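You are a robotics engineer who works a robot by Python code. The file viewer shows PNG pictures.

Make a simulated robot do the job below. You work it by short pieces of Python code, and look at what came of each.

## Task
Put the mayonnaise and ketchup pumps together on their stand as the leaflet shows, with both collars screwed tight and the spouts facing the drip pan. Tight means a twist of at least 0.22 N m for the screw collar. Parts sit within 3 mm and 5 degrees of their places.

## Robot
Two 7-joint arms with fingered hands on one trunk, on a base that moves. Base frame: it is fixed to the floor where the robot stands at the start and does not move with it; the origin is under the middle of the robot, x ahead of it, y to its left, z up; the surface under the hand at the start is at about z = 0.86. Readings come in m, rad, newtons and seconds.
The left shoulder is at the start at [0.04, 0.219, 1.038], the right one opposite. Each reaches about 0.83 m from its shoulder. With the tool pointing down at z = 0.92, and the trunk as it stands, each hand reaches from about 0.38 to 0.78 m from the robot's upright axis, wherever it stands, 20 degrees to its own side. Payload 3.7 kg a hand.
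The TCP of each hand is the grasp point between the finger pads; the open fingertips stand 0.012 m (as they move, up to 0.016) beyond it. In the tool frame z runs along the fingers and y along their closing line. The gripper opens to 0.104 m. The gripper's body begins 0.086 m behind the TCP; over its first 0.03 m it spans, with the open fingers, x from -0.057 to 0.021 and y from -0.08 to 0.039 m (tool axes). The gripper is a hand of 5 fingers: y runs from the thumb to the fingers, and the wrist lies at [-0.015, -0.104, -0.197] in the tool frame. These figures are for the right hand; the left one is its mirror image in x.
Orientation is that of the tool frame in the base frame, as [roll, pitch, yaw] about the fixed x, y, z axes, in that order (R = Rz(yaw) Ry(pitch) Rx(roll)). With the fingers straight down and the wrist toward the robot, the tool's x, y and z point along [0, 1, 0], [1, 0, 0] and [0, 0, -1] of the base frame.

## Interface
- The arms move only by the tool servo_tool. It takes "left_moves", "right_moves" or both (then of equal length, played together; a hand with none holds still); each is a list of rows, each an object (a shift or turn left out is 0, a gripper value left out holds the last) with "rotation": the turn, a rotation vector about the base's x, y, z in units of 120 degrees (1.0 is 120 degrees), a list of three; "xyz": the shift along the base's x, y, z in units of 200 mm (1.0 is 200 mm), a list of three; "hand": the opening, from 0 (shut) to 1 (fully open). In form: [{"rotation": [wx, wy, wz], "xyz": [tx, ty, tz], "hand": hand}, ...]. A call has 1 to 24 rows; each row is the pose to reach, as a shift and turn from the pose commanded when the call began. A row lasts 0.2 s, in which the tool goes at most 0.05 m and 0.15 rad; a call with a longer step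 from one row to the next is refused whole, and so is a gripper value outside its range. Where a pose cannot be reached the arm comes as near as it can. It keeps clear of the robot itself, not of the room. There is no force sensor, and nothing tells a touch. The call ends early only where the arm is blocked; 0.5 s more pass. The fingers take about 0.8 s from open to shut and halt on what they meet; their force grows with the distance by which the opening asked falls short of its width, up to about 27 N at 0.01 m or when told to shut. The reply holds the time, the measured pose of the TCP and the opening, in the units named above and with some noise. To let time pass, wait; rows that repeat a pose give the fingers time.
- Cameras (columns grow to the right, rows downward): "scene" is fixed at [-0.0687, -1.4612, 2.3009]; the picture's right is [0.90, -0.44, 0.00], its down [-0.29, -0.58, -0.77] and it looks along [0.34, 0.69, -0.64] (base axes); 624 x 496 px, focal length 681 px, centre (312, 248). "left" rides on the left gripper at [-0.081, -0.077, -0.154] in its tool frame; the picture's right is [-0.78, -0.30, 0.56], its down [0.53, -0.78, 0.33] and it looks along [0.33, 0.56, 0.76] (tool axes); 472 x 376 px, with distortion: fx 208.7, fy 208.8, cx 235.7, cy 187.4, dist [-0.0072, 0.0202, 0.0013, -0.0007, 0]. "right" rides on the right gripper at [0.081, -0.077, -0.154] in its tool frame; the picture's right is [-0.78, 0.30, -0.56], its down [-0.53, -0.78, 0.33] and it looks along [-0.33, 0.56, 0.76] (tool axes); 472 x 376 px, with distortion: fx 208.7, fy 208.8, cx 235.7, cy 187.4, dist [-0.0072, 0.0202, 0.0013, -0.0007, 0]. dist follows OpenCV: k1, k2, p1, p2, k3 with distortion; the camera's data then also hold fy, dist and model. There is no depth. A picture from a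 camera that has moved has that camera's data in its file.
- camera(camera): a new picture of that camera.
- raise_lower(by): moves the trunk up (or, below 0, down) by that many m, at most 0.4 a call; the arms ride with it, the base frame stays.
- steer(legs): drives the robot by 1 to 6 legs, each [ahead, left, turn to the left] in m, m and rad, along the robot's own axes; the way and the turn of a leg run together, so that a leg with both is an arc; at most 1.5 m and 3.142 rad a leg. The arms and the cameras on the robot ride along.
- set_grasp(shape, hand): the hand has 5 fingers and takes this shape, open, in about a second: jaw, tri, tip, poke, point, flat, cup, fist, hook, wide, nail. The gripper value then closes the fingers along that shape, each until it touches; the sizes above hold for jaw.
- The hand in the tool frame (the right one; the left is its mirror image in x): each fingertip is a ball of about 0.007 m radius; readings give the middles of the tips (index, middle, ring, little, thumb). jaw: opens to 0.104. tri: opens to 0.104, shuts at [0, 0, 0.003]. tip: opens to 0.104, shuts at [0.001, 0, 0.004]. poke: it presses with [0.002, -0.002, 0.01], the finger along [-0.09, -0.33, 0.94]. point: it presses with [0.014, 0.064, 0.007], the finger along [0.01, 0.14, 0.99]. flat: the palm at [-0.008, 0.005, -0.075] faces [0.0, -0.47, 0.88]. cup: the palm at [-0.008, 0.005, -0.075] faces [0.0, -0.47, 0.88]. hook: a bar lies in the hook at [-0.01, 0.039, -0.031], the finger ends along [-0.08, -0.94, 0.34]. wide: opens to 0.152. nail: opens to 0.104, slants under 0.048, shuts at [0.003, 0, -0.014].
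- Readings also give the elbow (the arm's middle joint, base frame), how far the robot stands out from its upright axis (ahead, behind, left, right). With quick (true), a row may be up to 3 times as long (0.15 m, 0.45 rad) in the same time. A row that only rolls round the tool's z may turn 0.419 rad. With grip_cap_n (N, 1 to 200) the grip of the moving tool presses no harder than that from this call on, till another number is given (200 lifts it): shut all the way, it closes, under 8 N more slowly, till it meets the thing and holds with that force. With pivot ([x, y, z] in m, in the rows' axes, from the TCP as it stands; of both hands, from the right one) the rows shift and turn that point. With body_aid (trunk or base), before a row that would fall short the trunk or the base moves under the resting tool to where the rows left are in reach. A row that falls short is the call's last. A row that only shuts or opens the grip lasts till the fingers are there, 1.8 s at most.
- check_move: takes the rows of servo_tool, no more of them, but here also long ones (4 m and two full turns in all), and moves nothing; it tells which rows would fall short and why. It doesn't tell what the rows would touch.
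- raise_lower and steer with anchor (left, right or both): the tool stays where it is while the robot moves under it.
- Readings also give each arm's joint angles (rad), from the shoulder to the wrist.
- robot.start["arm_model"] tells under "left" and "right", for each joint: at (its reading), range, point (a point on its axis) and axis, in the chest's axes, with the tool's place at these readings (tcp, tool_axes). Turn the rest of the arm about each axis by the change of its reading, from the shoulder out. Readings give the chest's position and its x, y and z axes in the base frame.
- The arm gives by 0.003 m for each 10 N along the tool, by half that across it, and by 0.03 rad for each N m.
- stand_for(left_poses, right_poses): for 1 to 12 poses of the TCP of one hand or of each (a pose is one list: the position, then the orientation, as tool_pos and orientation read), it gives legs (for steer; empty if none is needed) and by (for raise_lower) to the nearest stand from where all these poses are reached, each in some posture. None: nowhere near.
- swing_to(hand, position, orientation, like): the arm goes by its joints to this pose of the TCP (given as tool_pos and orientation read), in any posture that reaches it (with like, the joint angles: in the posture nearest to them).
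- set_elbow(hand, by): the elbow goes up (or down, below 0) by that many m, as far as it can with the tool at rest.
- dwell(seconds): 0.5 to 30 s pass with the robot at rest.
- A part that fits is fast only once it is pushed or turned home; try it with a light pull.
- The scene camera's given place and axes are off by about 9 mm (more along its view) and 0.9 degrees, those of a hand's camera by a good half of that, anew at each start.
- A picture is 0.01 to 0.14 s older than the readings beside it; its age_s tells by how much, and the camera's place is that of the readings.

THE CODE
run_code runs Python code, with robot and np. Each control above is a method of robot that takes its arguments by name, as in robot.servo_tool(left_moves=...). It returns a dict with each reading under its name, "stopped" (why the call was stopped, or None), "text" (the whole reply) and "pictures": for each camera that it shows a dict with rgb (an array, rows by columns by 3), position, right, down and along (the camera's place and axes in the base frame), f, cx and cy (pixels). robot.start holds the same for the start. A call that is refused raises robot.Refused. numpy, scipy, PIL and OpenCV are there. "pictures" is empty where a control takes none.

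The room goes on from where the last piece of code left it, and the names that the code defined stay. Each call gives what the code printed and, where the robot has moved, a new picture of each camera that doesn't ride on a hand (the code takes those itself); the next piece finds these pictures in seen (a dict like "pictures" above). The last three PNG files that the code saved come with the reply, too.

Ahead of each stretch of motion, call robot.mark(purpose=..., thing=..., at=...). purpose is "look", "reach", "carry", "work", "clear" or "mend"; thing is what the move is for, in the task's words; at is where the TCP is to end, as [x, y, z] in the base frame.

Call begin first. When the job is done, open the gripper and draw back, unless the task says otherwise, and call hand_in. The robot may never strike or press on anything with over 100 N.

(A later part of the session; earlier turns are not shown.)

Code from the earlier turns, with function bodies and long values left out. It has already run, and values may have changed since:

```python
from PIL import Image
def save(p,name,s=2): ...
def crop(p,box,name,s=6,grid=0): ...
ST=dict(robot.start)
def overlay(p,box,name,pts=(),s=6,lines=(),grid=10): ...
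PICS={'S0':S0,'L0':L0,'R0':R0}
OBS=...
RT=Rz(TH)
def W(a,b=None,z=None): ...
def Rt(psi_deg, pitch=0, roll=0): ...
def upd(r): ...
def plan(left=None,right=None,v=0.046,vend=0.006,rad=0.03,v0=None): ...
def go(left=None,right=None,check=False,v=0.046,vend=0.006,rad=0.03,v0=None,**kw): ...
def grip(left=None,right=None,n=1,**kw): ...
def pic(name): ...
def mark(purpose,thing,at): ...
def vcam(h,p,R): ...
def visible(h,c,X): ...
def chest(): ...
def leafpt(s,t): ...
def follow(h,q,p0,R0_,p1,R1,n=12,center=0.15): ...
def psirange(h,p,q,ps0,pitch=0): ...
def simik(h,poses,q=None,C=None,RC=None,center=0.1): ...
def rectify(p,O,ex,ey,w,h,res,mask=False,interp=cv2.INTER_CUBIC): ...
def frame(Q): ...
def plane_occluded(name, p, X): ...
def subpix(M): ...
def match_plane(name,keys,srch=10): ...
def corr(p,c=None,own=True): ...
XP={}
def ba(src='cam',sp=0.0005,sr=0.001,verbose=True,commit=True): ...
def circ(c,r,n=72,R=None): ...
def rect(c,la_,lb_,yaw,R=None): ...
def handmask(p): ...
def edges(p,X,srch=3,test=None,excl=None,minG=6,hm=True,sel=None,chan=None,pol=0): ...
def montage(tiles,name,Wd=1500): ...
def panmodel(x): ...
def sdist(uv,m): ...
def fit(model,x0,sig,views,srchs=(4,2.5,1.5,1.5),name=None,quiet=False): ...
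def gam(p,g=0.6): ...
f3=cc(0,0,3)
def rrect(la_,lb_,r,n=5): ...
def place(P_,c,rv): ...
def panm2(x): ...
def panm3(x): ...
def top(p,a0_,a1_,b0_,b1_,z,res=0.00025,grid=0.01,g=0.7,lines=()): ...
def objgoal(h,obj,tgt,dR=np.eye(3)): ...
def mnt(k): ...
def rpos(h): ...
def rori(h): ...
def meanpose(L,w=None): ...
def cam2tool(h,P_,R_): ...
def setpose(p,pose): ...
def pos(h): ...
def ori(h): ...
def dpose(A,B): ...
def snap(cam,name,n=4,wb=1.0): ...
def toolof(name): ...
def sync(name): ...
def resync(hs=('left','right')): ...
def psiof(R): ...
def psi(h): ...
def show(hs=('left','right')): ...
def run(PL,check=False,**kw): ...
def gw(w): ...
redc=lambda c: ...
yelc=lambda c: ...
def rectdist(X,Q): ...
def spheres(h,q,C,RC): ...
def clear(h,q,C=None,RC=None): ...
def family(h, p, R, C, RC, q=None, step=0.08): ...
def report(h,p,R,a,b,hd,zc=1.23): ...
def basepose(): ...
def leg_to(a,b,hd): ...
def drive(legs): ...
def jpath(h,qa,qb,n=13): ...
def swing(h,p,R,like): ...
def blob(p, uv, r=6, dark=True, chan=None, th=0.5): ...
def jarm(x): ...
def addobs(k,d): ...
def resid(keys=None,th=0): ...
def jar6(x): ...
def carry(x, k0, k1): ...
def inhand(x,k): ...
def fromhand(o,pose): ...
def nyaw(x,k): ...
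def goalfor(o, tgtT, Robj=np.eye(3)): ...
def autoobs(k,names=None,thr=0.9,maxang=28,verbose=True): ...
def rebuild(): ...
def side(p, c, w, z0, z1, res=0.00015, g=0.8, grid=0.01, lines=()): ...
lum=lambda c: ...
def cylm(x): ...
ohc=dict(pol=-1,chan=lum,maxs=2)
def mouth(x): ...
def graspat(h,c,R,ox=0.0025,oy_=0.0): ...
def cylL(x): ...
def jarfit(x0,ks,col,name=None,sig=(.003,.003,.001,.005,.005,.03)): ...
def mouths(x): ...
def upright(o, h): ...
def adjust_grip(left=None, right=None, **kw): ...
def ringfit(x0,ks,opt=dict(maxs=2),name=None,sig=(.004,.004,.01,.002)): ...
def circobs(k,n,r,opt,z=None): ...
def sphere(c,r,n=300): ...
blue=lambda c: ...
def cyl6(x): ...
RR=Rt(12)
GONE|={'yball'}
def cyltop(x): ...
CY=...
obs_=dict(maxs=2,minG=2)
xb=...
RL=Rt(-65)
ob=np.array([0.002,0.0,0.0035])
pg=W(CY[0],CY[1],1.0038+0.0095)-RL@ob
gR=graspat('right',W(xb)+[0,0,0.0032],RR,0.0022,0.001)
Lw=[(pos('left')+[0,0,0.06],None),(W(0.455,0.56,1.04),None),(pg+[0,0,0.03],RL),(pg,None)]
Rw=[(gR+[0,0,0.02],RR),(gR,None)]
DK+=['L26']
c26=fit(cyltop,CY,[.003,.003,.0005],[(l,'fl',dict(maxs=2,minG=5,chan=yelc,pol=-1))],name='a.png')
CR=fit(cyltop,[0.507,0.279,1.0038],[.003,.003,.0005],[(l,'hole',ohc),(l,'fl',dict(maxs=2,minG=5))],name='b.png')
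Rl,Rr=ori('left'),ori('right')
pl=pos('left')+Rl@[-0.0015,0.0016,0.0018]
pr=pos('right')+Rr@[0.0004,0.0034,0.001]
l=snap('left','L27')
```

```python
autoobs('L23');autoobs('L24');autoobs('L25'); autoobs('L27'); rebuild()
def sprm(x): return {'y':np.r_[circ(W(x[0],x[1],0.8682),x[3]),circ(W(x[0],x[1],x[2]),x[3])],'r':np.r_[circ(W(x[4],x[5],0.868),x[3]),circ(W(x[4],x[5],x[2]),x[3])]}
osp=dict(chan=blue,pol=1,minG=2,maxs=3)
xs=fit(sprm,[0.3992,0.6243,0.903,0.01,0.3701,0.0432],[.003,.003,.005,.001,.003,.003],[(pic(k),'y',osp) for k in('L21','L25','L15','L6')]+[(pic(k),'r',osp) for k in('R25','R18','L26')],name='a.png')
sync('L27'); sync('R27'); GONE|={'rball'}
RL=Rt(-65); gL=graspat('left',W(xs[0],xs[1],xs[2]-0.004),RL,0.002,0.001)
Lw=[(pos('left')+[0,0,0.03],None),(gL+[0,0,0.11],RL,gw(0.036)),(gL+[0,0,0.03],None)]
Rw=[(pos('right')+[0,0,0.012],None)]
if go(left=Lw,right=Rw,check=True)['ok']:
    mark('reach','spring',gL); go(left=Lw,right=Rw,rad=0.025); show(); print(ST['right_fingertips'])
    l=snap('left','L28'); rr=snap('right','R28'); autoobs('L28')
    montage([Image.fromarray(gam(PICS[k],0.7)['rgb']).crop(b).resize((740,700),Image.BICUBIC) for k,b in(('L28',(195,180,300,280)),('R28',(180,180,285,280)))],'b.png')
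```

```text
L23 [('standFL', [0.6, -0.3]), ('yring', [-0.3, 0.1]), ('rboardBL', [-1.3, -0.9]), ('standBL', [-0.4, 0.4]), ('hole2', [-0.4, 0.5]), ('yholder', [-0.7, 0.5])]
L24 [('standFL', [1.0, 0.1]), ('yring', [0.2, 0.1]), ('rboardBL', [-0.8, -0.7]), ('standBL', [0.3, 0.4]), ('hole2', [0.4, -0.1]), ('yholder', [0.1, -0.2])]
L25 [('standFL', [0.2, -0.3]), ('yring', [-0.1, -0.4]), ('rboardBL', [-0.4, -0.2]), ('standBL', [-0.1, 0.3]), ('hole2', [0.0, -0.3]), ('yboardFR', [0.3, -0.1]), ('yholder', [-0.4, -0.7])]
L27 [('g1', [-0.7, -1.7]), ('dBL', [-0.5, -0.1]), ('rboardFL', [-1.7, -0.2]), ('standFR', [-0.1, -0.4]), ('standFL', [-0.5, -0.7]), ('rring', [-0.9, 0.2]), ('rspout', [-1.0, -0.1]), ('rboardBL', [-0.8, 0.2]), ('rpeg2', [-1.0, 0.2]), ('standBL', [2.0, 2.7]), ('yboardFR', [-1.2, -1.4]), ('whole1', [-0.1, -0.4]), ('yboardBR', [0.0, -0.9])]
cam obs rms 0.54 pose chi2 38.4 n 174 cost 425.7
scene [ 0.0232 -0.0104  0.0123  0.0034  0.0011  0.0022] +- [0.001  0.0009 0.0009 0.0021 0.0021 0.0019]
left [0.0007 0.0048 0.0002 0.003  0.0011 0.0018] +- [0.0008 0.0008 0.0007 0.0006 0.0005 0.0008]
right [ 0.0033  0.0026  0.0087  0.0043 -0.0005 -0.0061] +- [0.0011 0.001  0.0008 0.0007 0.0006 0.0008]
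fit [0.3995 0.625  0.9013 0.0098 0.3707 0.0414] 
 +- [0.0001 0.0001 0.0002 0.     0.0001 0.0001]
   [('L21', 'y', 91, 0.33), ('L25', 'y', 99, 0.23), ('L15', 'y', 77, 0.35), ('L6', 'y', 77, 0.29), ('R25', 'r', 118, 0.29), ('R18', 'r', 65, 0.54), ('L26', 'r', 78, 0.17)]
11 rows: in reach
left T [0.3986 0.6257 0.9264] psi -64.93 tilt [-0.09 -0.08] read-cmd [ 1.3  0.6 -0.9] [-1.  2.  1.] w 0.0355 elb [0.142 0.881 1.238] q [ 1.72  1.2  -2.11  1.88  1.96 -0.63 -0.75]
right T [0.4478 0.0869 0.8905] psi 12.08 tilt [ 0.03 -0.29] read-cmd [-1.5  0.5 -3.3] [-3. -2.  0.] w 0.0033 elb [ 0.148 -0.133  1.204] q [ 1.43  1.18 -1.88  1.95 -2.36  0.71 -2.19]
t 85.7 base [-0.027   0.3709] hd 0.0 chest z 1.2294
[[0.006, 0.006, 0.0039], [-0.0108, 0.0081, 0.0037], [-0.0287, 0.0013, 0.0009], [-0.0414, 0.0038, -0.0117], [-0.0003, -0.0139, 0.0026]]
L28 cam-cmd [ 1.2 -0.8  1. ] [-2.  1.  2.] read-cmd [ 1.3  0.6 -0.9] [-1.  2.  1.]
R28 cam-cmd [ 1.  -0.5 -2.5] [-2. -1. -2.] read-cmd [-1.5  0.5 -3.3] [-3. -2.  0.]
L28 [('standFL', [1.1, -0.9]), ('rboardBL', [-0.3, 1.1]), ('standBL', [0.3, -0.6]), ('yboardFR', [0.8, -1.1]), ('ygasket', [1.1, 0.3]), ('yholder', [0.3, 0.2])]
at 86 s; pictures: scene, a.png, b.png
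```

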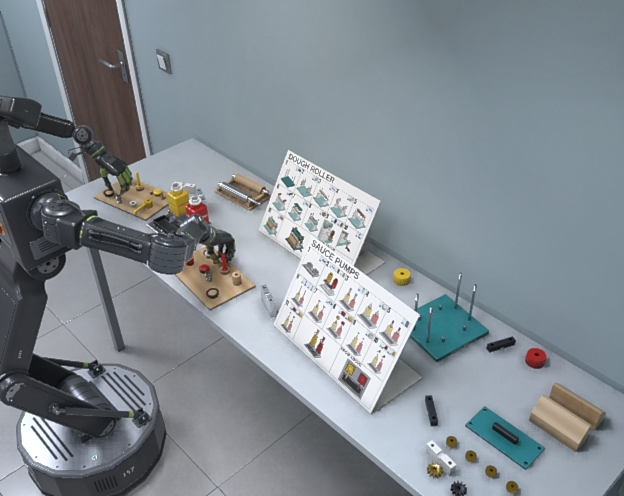

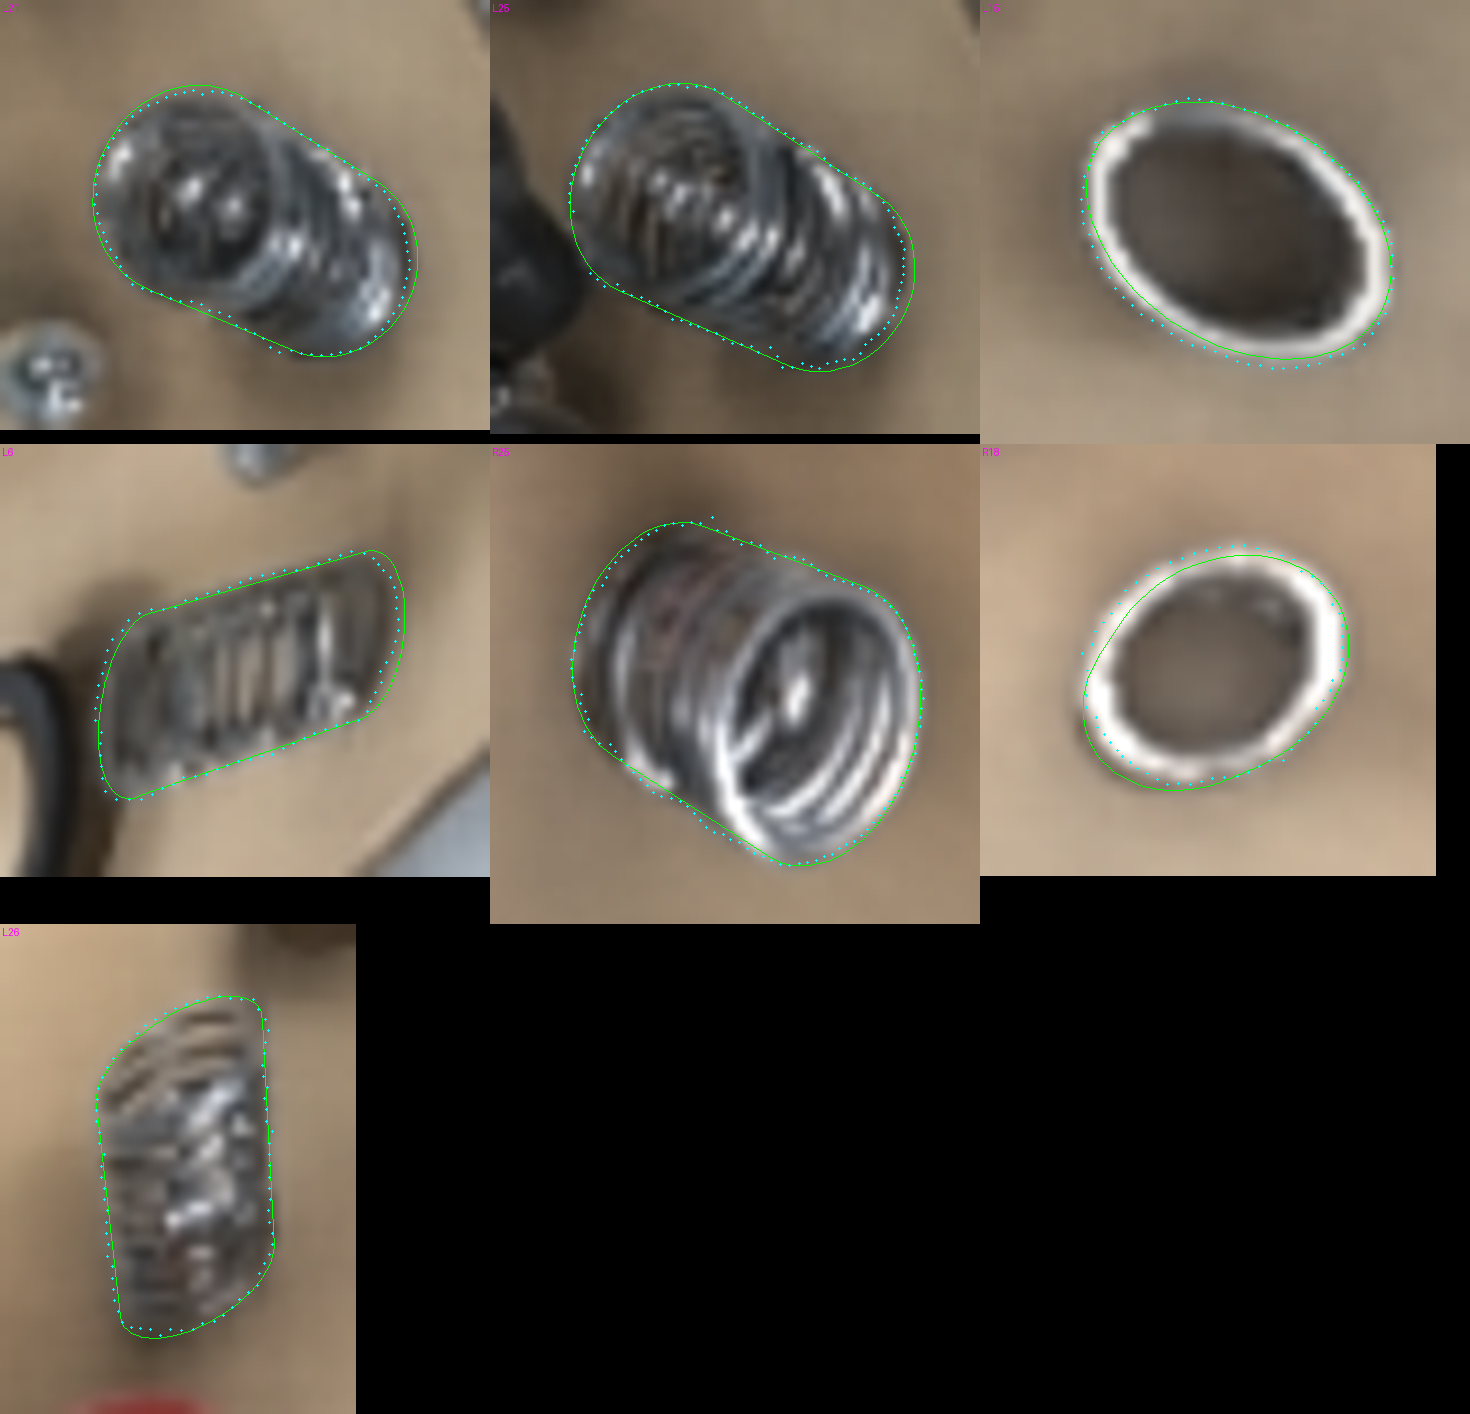

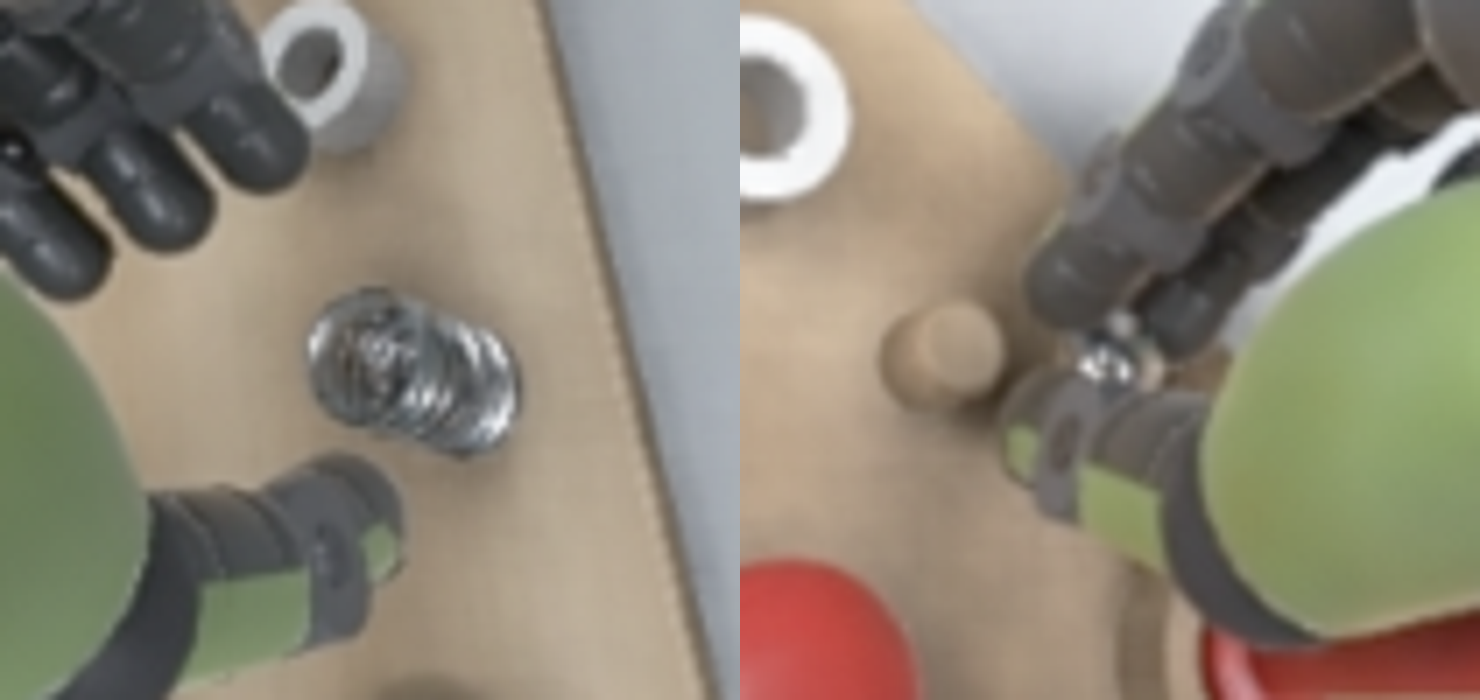

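```python
OBS['standBL'].pop('L27',None); OBS['g1'].pop('L27',None); GONE|={'g1','g2'}
rebuild(); sync('L28'); sync('R28')
RR=Rt(10); ob=np.array([-0.0025,-0.0015,0.0035]); pg=W(CR[0],CR[1],1.0045+0.0105)-RR@ob
gL=graspat('left',W(xs[0],xs[1],0.8975),RL,0.002,0.001)
Rw=[(pos('right')+[0,0,0.075],None),(W(0.465,0.14,1.04),None),(pg+[0,0,0.028],RR),(pg,None)]
Lw=[(gL,RL)]
if go(left=Lw,right=Rw,check=True)['ok']:
    mark('carry','valve ball (left hand: reaches the spring)',pg); go(left=Lw,right=Rw,v=0.04,v0=0.006,vend=0.004,rad=0.022); show(); print(ST['right_fingertips'])
    l=snap('left','L29'); rr=snap('right','R29'); autoobs('L29'); autoobs('R29'); rebuild(); l=pic('L29'); rr=pic('R29')
    def spr6(x): return {'s':place(np.r_[circ([0,0,0],0.0098),circ([0,0,-0.0331],0.0098)],W(x[:3]),[x[3],x[4],0])}
    s29=fit(spr6,[xs[0],xs[1],xs[2],0,0],[.003,.003,.0005,.003,.003],[(l,'s',osp)]); print(inhand(np.r_[s29,0],'L29')[0])
    c29=fit(cyltop,CR,[.003,.003,.0005],[(rr,'fl',dict(maxs=3,minG=5,chan=redc,pol=-1))]); print(inhand(np.r_[c29,0,0,0],'R29')[0])
    save(l,'a.png',2); save(rr,'b.png',3)
```

```text
cam obs rms 0.53 pose chi2 40.1 n 180 cost 422.3
scene [ 0.0232 -0.0104  0.0123  0.0035  0.0011  0.0021] +- [0.001  0.0009 0.0009 0.0021 0.0021 0.0019]
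left [0.0006 0.0047 0.0002 0.003  0.0011 0.0017] +- [0.0008 0.0008 0.0007 0.0006 0.0005 0.0008]
right [ 0.0034  0.0025  0.0086  0.0043 -0.0005 -0.0062] +- [0.0011 0.001  0.0008 0.0007 0.0006 0.0008]
10 rows: in reach
left T [0.3946 0.6259 0.8964] psi -64.93 tilt [ 0.04 -0.21] read-cmd [-2.7  0.8 -1.1] [-4. -1.  1.] w 0.0355 elb [0.149 0.878 1.229] q [ 1.65  1.18 -2.12  1.86  1.95 -0.56 -0.78]
right T [0.5063 0.2818 1.0189] psi 10.25 tilt [0.09 0.02] read-cmd [-1.   0.6  0.4] [ 0. -2.  4.] w 0.0033 elb [ 0.28  -0.016  1.253] q [ 1.67  0.63 -1.74  1.84 -2.12  1.14 -1.95]
t 89.0 base [-0.027   0.3709] hd 0.0 chest z 1.2294
[[0.006, 0.006, 0.0039], [-0.0108, 0.0081, 0.0037], [-0.0287, 0.0013, 0.0009], [-0.0414, 0.0038, -0.0117], [-0.0003, -0.0139, 0.0026]]
L29 cam-cmd [-1.  -1.8 -0.8] [-3.  0.  2.] read-cmd [-2.7  0.8 -1.1] [-4. -1.  1.]
R29 cam-cmd [-1.7  0.9  1.5] [ 1. -1.  4.] read-cmd [-1.   0.6  0.4] [ 0. -2.  4.]
L29 [('standFL', [0.5, -0.2]), ('standBL', [-0.1, -0.8]), ('yboardFR', [0.2, -0.4]), ('yholder', [-0.5, -0.2])]
R29 [('standFR', [0.2, -1.4]), ('rring', [0.2, -0.0]), ('rboardBL', [0.0, 0.1]), ('rpeg2', [-0.1, 0.0]), ('hole1', [0.2, -0.5]), ('hole2', [0.1, -0.3]), ('whole1', [0.3, -0.5]), ('whole2', [0.4, -0.5]), ('yboardBR', [0.3, -0.6]), ('cradleFL', [0.2, -1.5])]
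cam obs rms 0.53 pose chi2 41.8 n 192 cost 431.0
scene [ 0.0232 -0.0104  0.0123  0.0035  0.0011  0.0021] +- [0.001  0.0009 0.0009 0.0021 0.0021 0.0019]
left [0.0006 0.0047 0.0002 0.003  0.0012 0.0017] +- [0.0008 0.0008 0.0007 0.0006 0.0005 0.0008]
right [ 0.0033  0.0024  0.0085  0.0043 -0.0004 -0.0062] +- [0.0011 0.001  0.0008 0.0007 0.0006 0.0008]
fit [ 0.4006  0.6249  0.9013  0.0003 -0.0005] 
 +- [0.0004 0.0002 0.0005 0.0029 0.003 ]
   [('L29', 's', 73, 0.29)]
[ 0.0039  0.0019 -0.0048]
fit [0.5068 0.2786 1.004 ] 
 +- [0.0002 0.0002 0.0005]
   [('R29', 'fl', 59, 0.05)]
[-0.003   0.0001  0.0149]
at 89 s; pictures: scene, a.png, b.png
```

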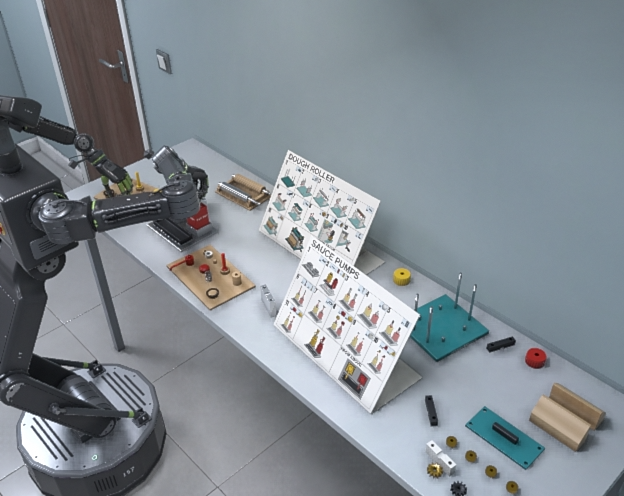

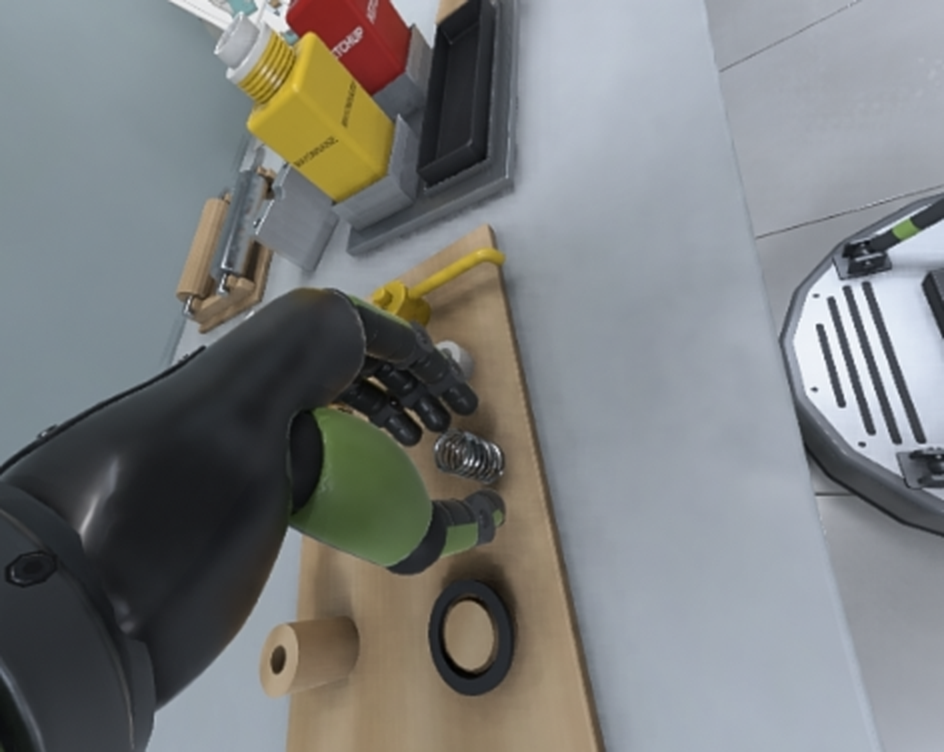

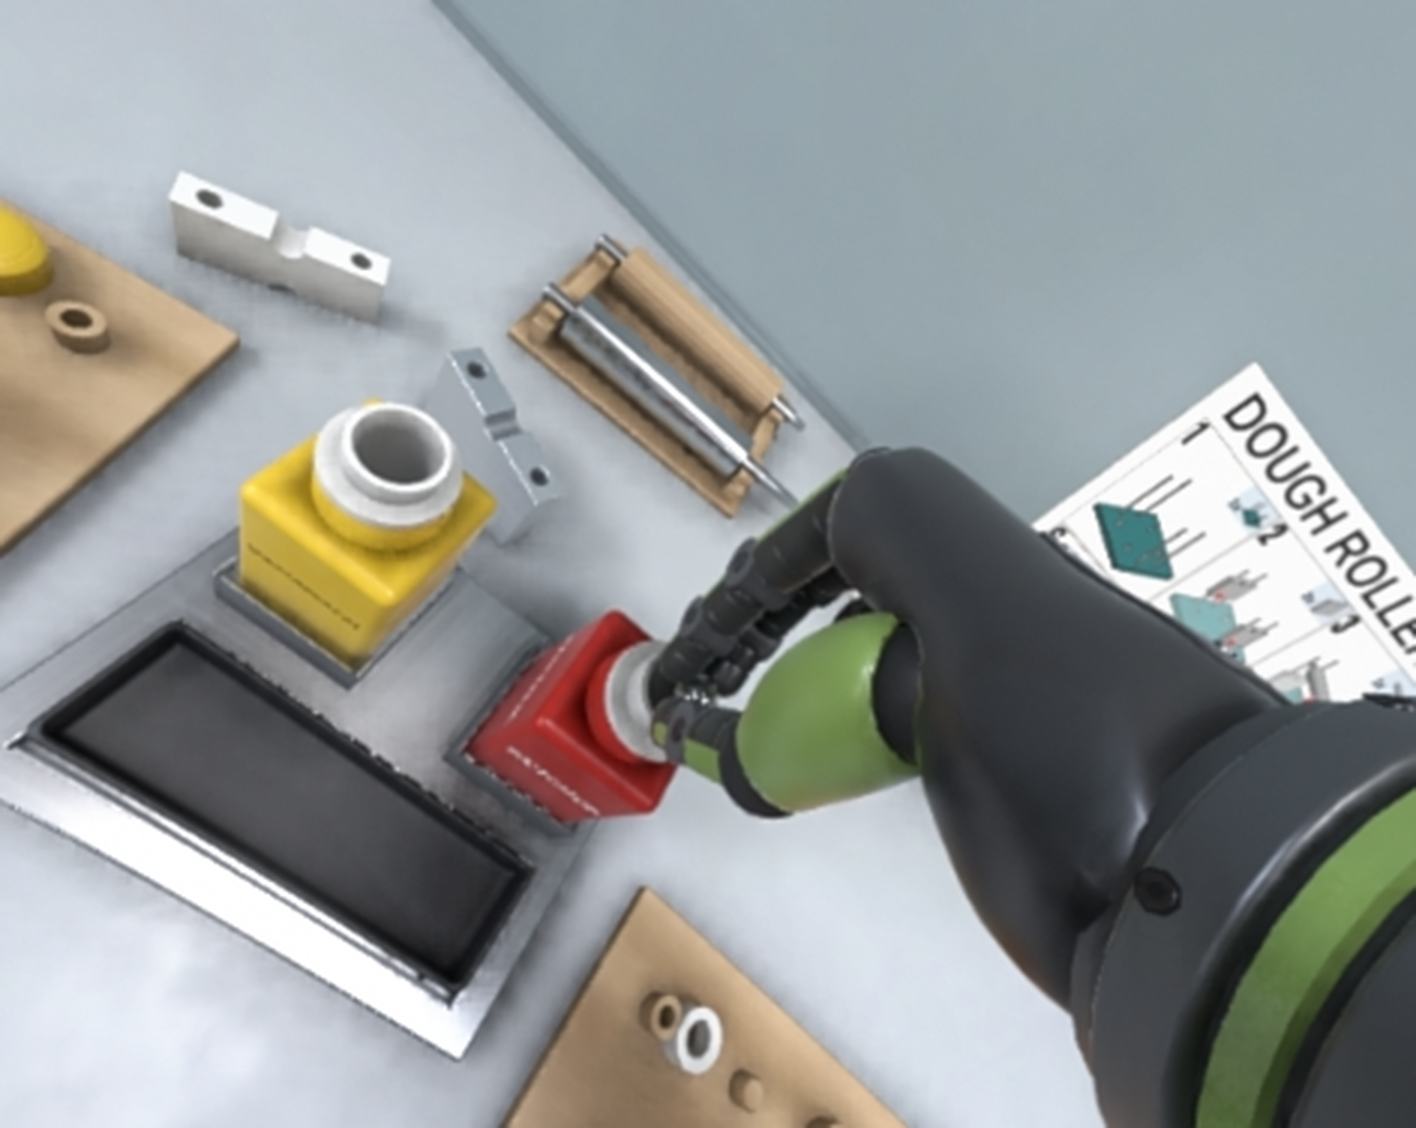

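```python
mark('carry','valve ball (left hand: pinches the spring)',pos('right'))
Rl,Rr=ori('left'),ori('right'); pl=pos('left')+Rl@[0.0016,0.0012,-0.0003]; pr=pos('right')+Rr@[-0.0005,0.0013,0.0025]
run({'right':[(pr,Rr,0.0),(pr,Rr,0.0),(pr,Rr,gw(0.018))],'left':[(pl,Rl,gw(0.036)),(pl,Rl,gw(0.036)),(pl,Rl,0.0)]},grip_cap_n=6); show(); print(ST['left_fingertips'],ST['right_fingertips'])
l=snap('left','L30'); rr=snap('right','R30')
s30=fit(spr6,s29,[.003,.003,.0005,.05,.05],[(l,'s',osp)]); print(inhand(np.r_[s30,0],'L30')[0])
montage([Image.fromarray(gam(PICS[k],0.7)['rgb']).crop(b).resize((740,700),Image.BICUBIC) for k,b in(('L30',(185,180,290,280)),('R30',(180,180,285,280)))],'a.png'); save(rr,'b.png',2)
```

```text
left T [0.3977 0.6249 0.8956] psi -64.98 tilt [-0.07 -0.13] read-cmd [-1.6  0.3 -2.2] [-2.  1.  0.] w 0.0122 elb [0.154 0.881 1.23 ] q [ 1.65  1.17 -2.12  1.85  1.96 -0.56 -0.78]
right T [0.5068 0.2814 1.0163] psi 10.25 tilt [0.09 0.02] read-cmd [-1.8  0.5  0.3] [ 0. -2.  4.] w 0.0203 elb [ 0.28  -0.017  1.252] q [ 1.67  0.63 -1.74  1.84 -2.13  1.14 -1.95]
t 90.7 base [-0.027   0.3709] hd 0.0 chest z 1.2294
[[-0.0064, 0.0105, 0.0045], [0.0104, 0.0122, 0.0034], [0.0271, 0.0065, -0.0003], [0.043, 0.0082, -0.0118], [-0.0003, -0.0171, 0.0029]] [[0.0058, 0.0178, 0.0032], [-0.0117, 0.0172, 0.0041], [-0.0276, 0.016, 0.001], [-0.0417, 0.0194, -0.0116], [0.0001, -0.0167, 0.0028]]
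L30 cam-cmd [-1.6 -2.  -0.5] [-1.  1.  2.] read-cmd [-1.6  0.3 -2.2] [-2.  1.  0.]
R30 cam-cmd [-1.2  1.4 -0.1] [ 3. -1.  4.] read-cmd [-1.8  0.5  0.3] [ 0. -2.  4.]
fit [ 0.4006  0.626   0.9014  0.0113 -0.0091] 
 +- [0.0013 0.0005 0.0005 0.0186 0.0432]
   [('L30', 's', 25, 0.13)]
[ 0.003  -0.0007 -0.0044]
at 91 s; pictures: scene, a.png, b.png
```

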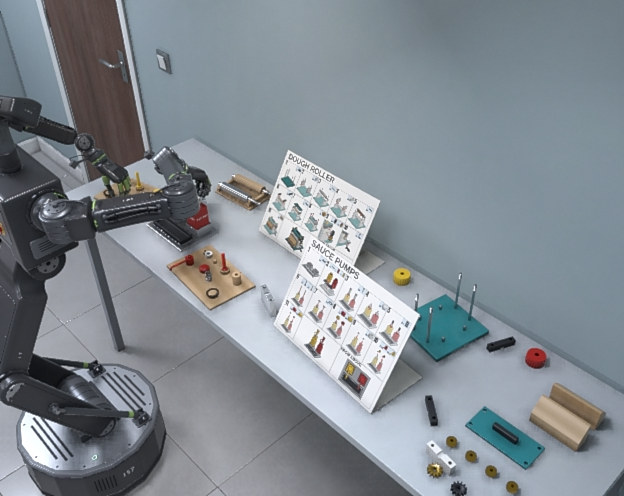

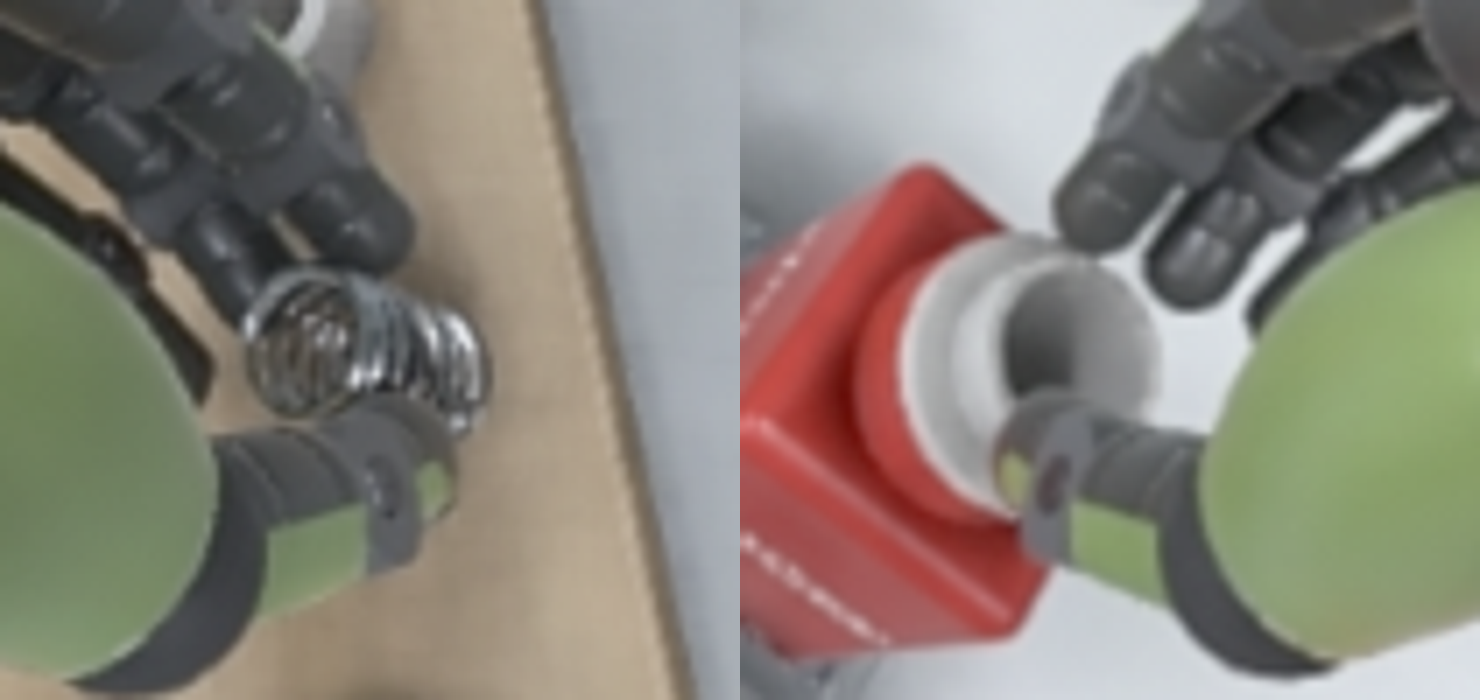

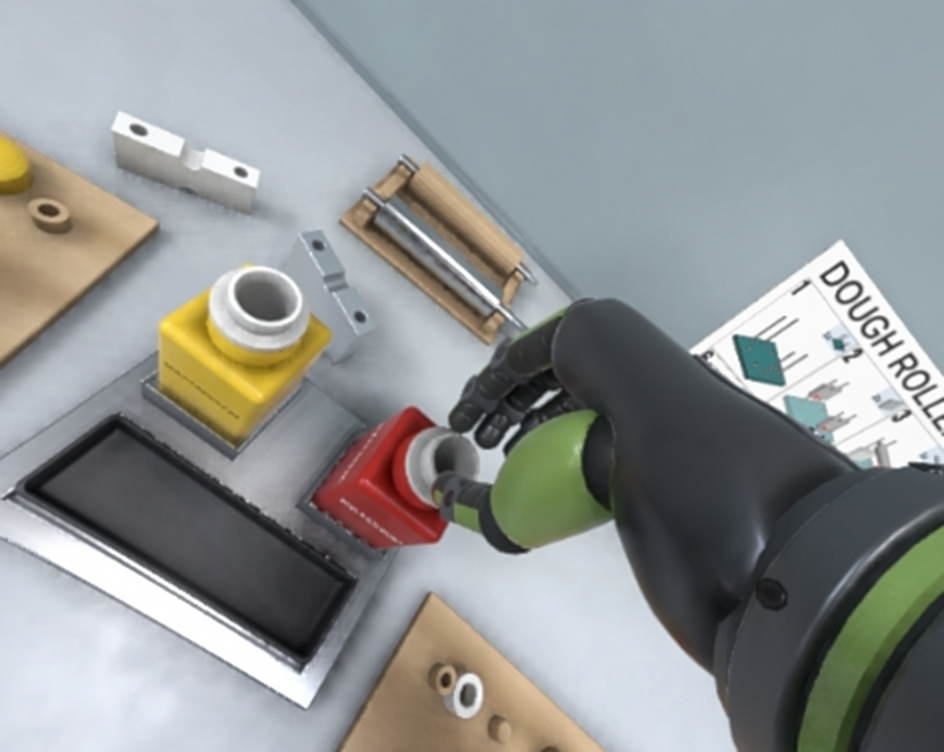

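```python
sync('L30'); sync('R30')
oS=(np.array([0.0025,-0.001,-0.0044]),ori('left').T@RT)
CY=np.array([0.5088,0.3918,1.004])
pg=W(CY[0],CY[1],1.0045+0.0331+0.007)-RL@oS[0]
RR=Rt(-45); gR=graspat('right',W(xs[4],xs[5],0.8975),RR,0.0022,0.0007)
Lw=[(pos('left')+[0,0,0.07],None),(W(0.44,0.56,1.065),None),(pg+[0,0,0.022],RL),(pg,None)]
Rw=[(pos('right')+[0,0,0.03],None),(gR+[0,0,0.11],RR,gw(0.04)),(gR,None)]
PL=plan(left=Lw,right=Rw,v=0.042,vend=0.005,rad=0.022,v0=0.008)
if run(PL,check=True)['ok']:
    mark('carry','spring',pg-[0,0,0.025]); run(PL); show(); print(ST['left_fingertips'])
    l=snap('left','L31'); rr=snap('right','R31'); autoobs('L31'); autoobs('R31'); rebuild(); l=pic('L31'); rr=pic('R31')
    s31=fit(spr6,[xs[4],xs[5],xs[2],0,0],[.004,.004,.0005,.003,.003],[(rr,'s',osp)]); print(inhand(np.r_[s31,0],'R31')[0])
    c31=fit(cyltop,CY,[.003,.003,.0005],[(l,'fl',dict(maxs=3,minG=5,chan=yelc,pol=-1))]); print(inhand(np.r_[c31,0,0,0],'L31')[0])
    x31=fromhand(oS,toolof('L31'))[:5]; M=spr6(x31)['s']
    overlay(gam(l,0.8),(205,195,295,265),'a.png',[],14,[M[:72],M[72:],circ(W(c31),0.012)]); save(rr,'b.png',2)
```

```text
14 rows: in reach
left T [0.5047 0.3925 1.0408] psi -64.87 tilt [-0.01  0.03] read-cmd [-2.2  2.6  0.6] [1. 0. 2.] w 0.0098 elb [0.295 0.718 1.304] q [ 1.87  0.47 -1.97  1.52  2.   -0.69 -0.25]
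right T [0.3726 0.0428 0.8958] psi -45.04 tilt [ 0.06 -0.06] read-cmd [ 0.8 -0.6 -1.7] [-1. -1. -1.] w 0.04 elb [ 0.15  -0.13   1.203] q [ 1.46  1.17 -1.97  2.23 -2.53  1.48 -1.08]
t 94.6 base [-0.027   0.3709] hd 0.0 chest z 1.2262
[[-0.0062, 0.0116, 0.0043], [0.012, 0.0112, 0.0043], [0.0271, 0.0065, -0.0003], [0.043, 0.0082, -0.0118], [-0.0002, -0.0161, 0.0031]]
L31 cam-cmd [-1.9  1.4  1.8] [-2.  1.  3.] read-cmd [-2.2  2.6  0.6] [1. 0. 2.]
R31 cam-cmd [ 0.6 -0.9 -0.4] [-3. -3. -1.] read-cmd [ 0.8 -0.6 -1.7] [-1. -1. -1.]
L31 [('dBL', [-0.0, 0.3]), ('rboardFL', [0.2, 0.3]), ('standFL', [-0.7, 0.7]), ('rring', [-0.1, 0.6]), ('rboardBL', [0.2, 0.6]), ('rpeg2', [-0.1, 0.7]), ('standBL', [-0.5, -0.3]), ('yboardFR', [-1.0, 0.6]), ('whole1', [-0.2, -0.1]), ('ypeg2', [-0.5, 0.2]), ('yboardBR', [-0.3, -0.1])]
R31 [('rpiston', [-0.6, 0.6]), ('rknob', [-2.0, -1.6]), ('rring', [-1.2, 0.6]), ('rpeg2', [-0.8, 0.8])]
cam obs rms 0.53 pose chi2 44.8 n 204 cost 443.5
scene [ 0.0232 -0.0105  0.0123  0.0036  0.001   0.0022] +- [0.001  0.0009 0.0008 0.002  0.0021 0.0019]
left [0.0005 0.0047 0.0001 0.0029 0.0011 0.0018] +- [0.0008 0.0008 0.0007 0.0006 0.0005 0.0008]
right [ 0.0032  0.0024  0.0085  0.0043 -0.0006 -0.0061] +- [0.001  0.001  0.0008 0.0006 0.0006 0.0008]
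fit [ 0.3701  0.0413  0.9013 -0.0002  0.0001] 
 +- [0.0001 0.0004 0.0005 0.003  0.0029]
   [('R31', 's', 90, 0.35)]
[-0.0024 -0.0008 -0.0041]
fit [0.5086 0.3909 1.0041] 
 +- [0.0002 0.0002 0.0005]
   [('L31', 'fl', 74, 0.09)]
[0.0031 0.0015 0.0371]
at 95 s; pictures: scene, a.png, b.png
```

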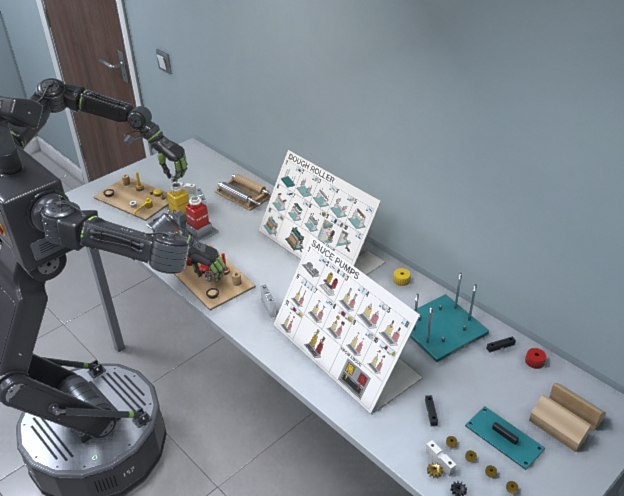

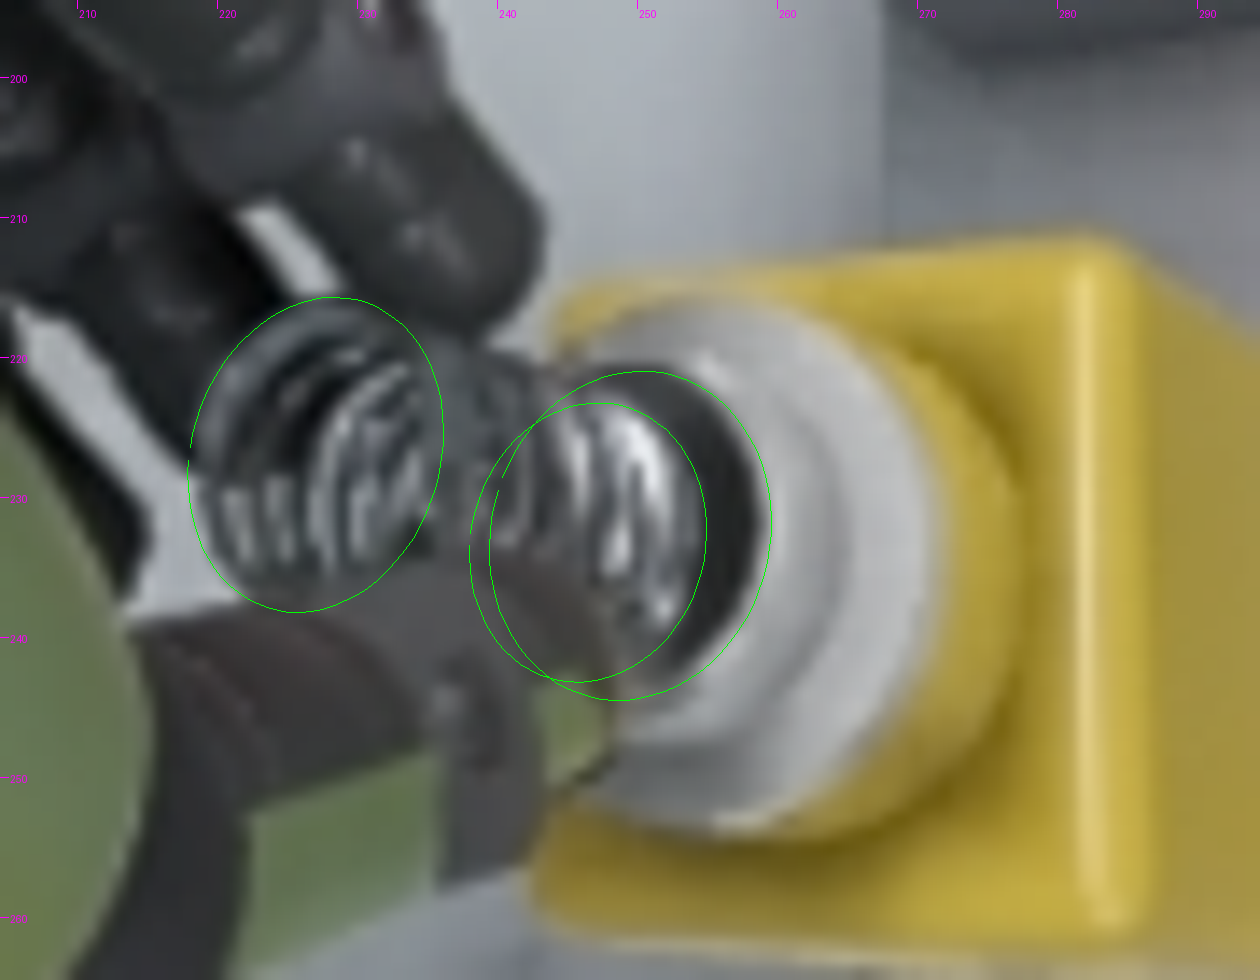

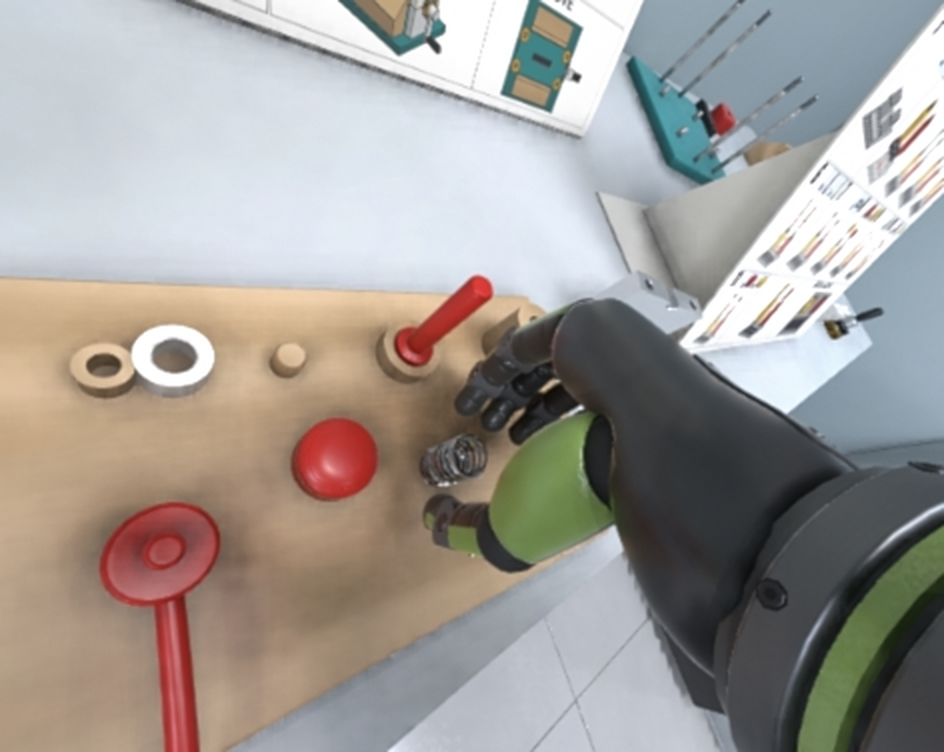

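```python
Rl,Rr=ori('left'),ori('right'); p1=pos('left')+Rl@[0.0003,0.0018,0.003]; p2=p1-[0,0,0.02]
mark('carry','spring',p2)
go(left=[(p1,None),(p2,None)],right=[(pos('right')+Rr@[0,-0.001,0],None,gw(0.034))],v=0.008,vend=0.003,rad=0.001,v0=0.002); show(); print(ST['left_fingertips'])
l=snap('left','L32')
montage([Image.fromarray(gam(PICS[k],0.7)['rgb']).crop(b).resize((740,620),Image.BICUBIC) for k,b in(('L31',(205,195,289,265)),('L32',(205,195,289,265)))],'a.png')
```

```text
left T [0.5064 0.3897 1.0179] psi -64.93 tilt [-0.04  0.08] read-cmd [-1.6  1.4  0.7] [1. 1. 1.] w 0.01 elb [0.299 0.716 1.293] q [ 1.82  0.46 -1.98  1.51  1.97 -0.66 -0.25]
right T [0.3726 0.0432 0.8967] psi -45.05 tilt [0.15 0.02] read-cmd [ 1.5 -0.9 -0.8] [ 0. -3. -1.] w 0.0359 elb [ 0.155 -0.133  1.204] q [ 1.47  1.17 -1.97  2.23 -2.53  1.48 -1.08]
t 95.9 base [-0.027   0.3709] hd 0.0 chest z 1.2262
[[-0.0062, 0.0116, 0.0043], [0.012, 0.0112, 0.0043], [0.0271, 0.0065, -0.0003], [0.043, 0.0082, -0.0118], [-0.0002, -0.0161, 0.0031]]
L32 cam-cmd [-1.4  0.1 -0. ] [-1.  1.  1.] read-cmd [-1.6  1.4  0.7] [1. 1. 1.]
at 96 s; pictures: scene, a.png
```

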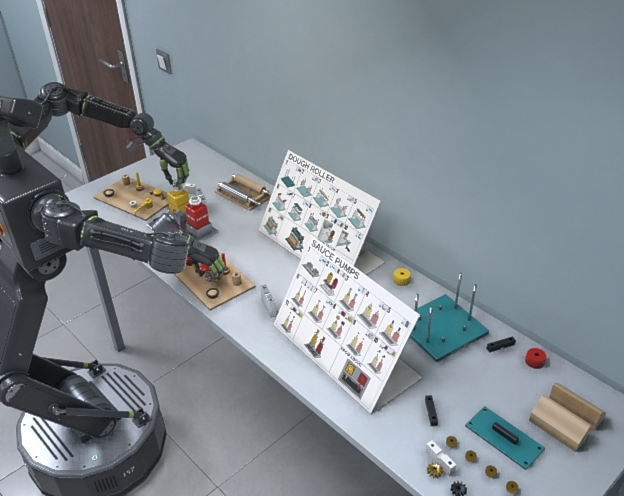

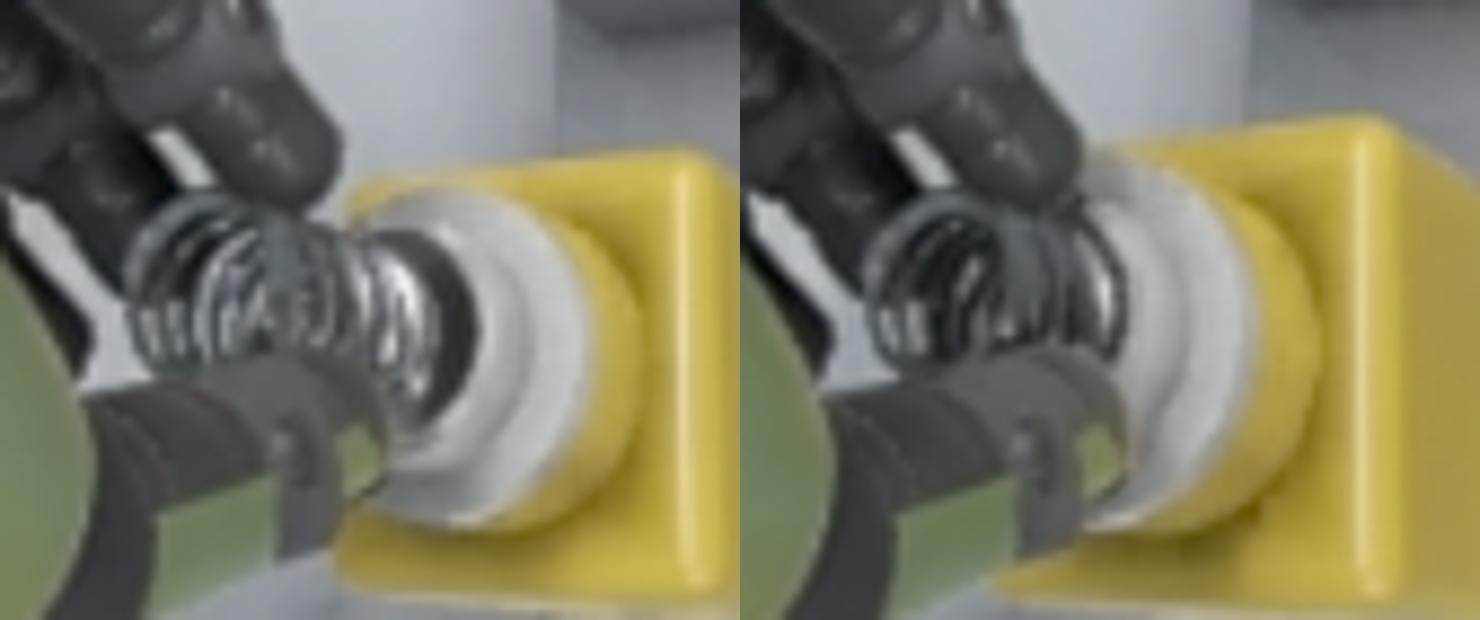

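```python
mark('carry','spring (right hand: pinches its spring)',pos('left'))
grip(left=gw(0.026),right=0,grip_cap_n=6); show(); print(ST['right_fingertips'])
l=snap('left','L33'); rr=snap('right','R33')
montage([Image.fromarray(gam(PICS[k],0.7)['rgb']).crop(b).resize((740,620),Image.BICUBIC) for k,b in(('L33',(205,195,289,265)),('R33',(183,195,267,265)))],'a.png')
montage([side(pic(k),XP[n],0.04,0.86,0.96,0.00014,grid=0.005) for k,n in(('L0','ypiston'),('L18','ypiston'),('L31','rpiston'),('R31','rpiston'),('L0','rpiston'))],'b.png')
```

```text
left T [0.5063 0.3901 1.0178] psi -64.93 tilt [-0.04  0.08] read-cmd [-1.7  1.8  0.6] [1. 1. 1.] w 0.0263 elb [0.299 0.716 1.293] q [ 1.82  0.46 -1.98  1.51  1.97 -0.66 -0.25]
right T [0.3726 0.0431 0.8967] psi -45.05 tilt [0.15 0.02] read-cmd [ 1.6 -1.  -0.8] [ 0. -3. -1.] w 0.0128 elb [ 0.155 -0.133  1.204] q [ 1.47  1.17 -1.97  2.23 -2.53  1.48 -1.08]
t 97.4 base [-0.027   0.3709] hd 0.0 chest z 1.2262
[[0.0059, 0.0153, 0.004], [-0.0108, 0.0109, 0.0037], [-0.0277, 0.0072, -0.0007], [-0.0417, 0.0089, -0.0117], [-0.0007, -0.015, 0.0032]]
L33 cam-cmd [-1.5  0.6 -0.1] [-0.  1.  2.] read-cmd [-1.7  1.8  0.6] [1. 1. 1.]
R33 cam-cmd [ 2.3 -0.9  1.7] [-0. -4. -2.] read-cmd [ 1.6 -1.  -0.8] [ 0. -3. -1.]
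at 97 s; pictures: scene, a.png, b.png
```

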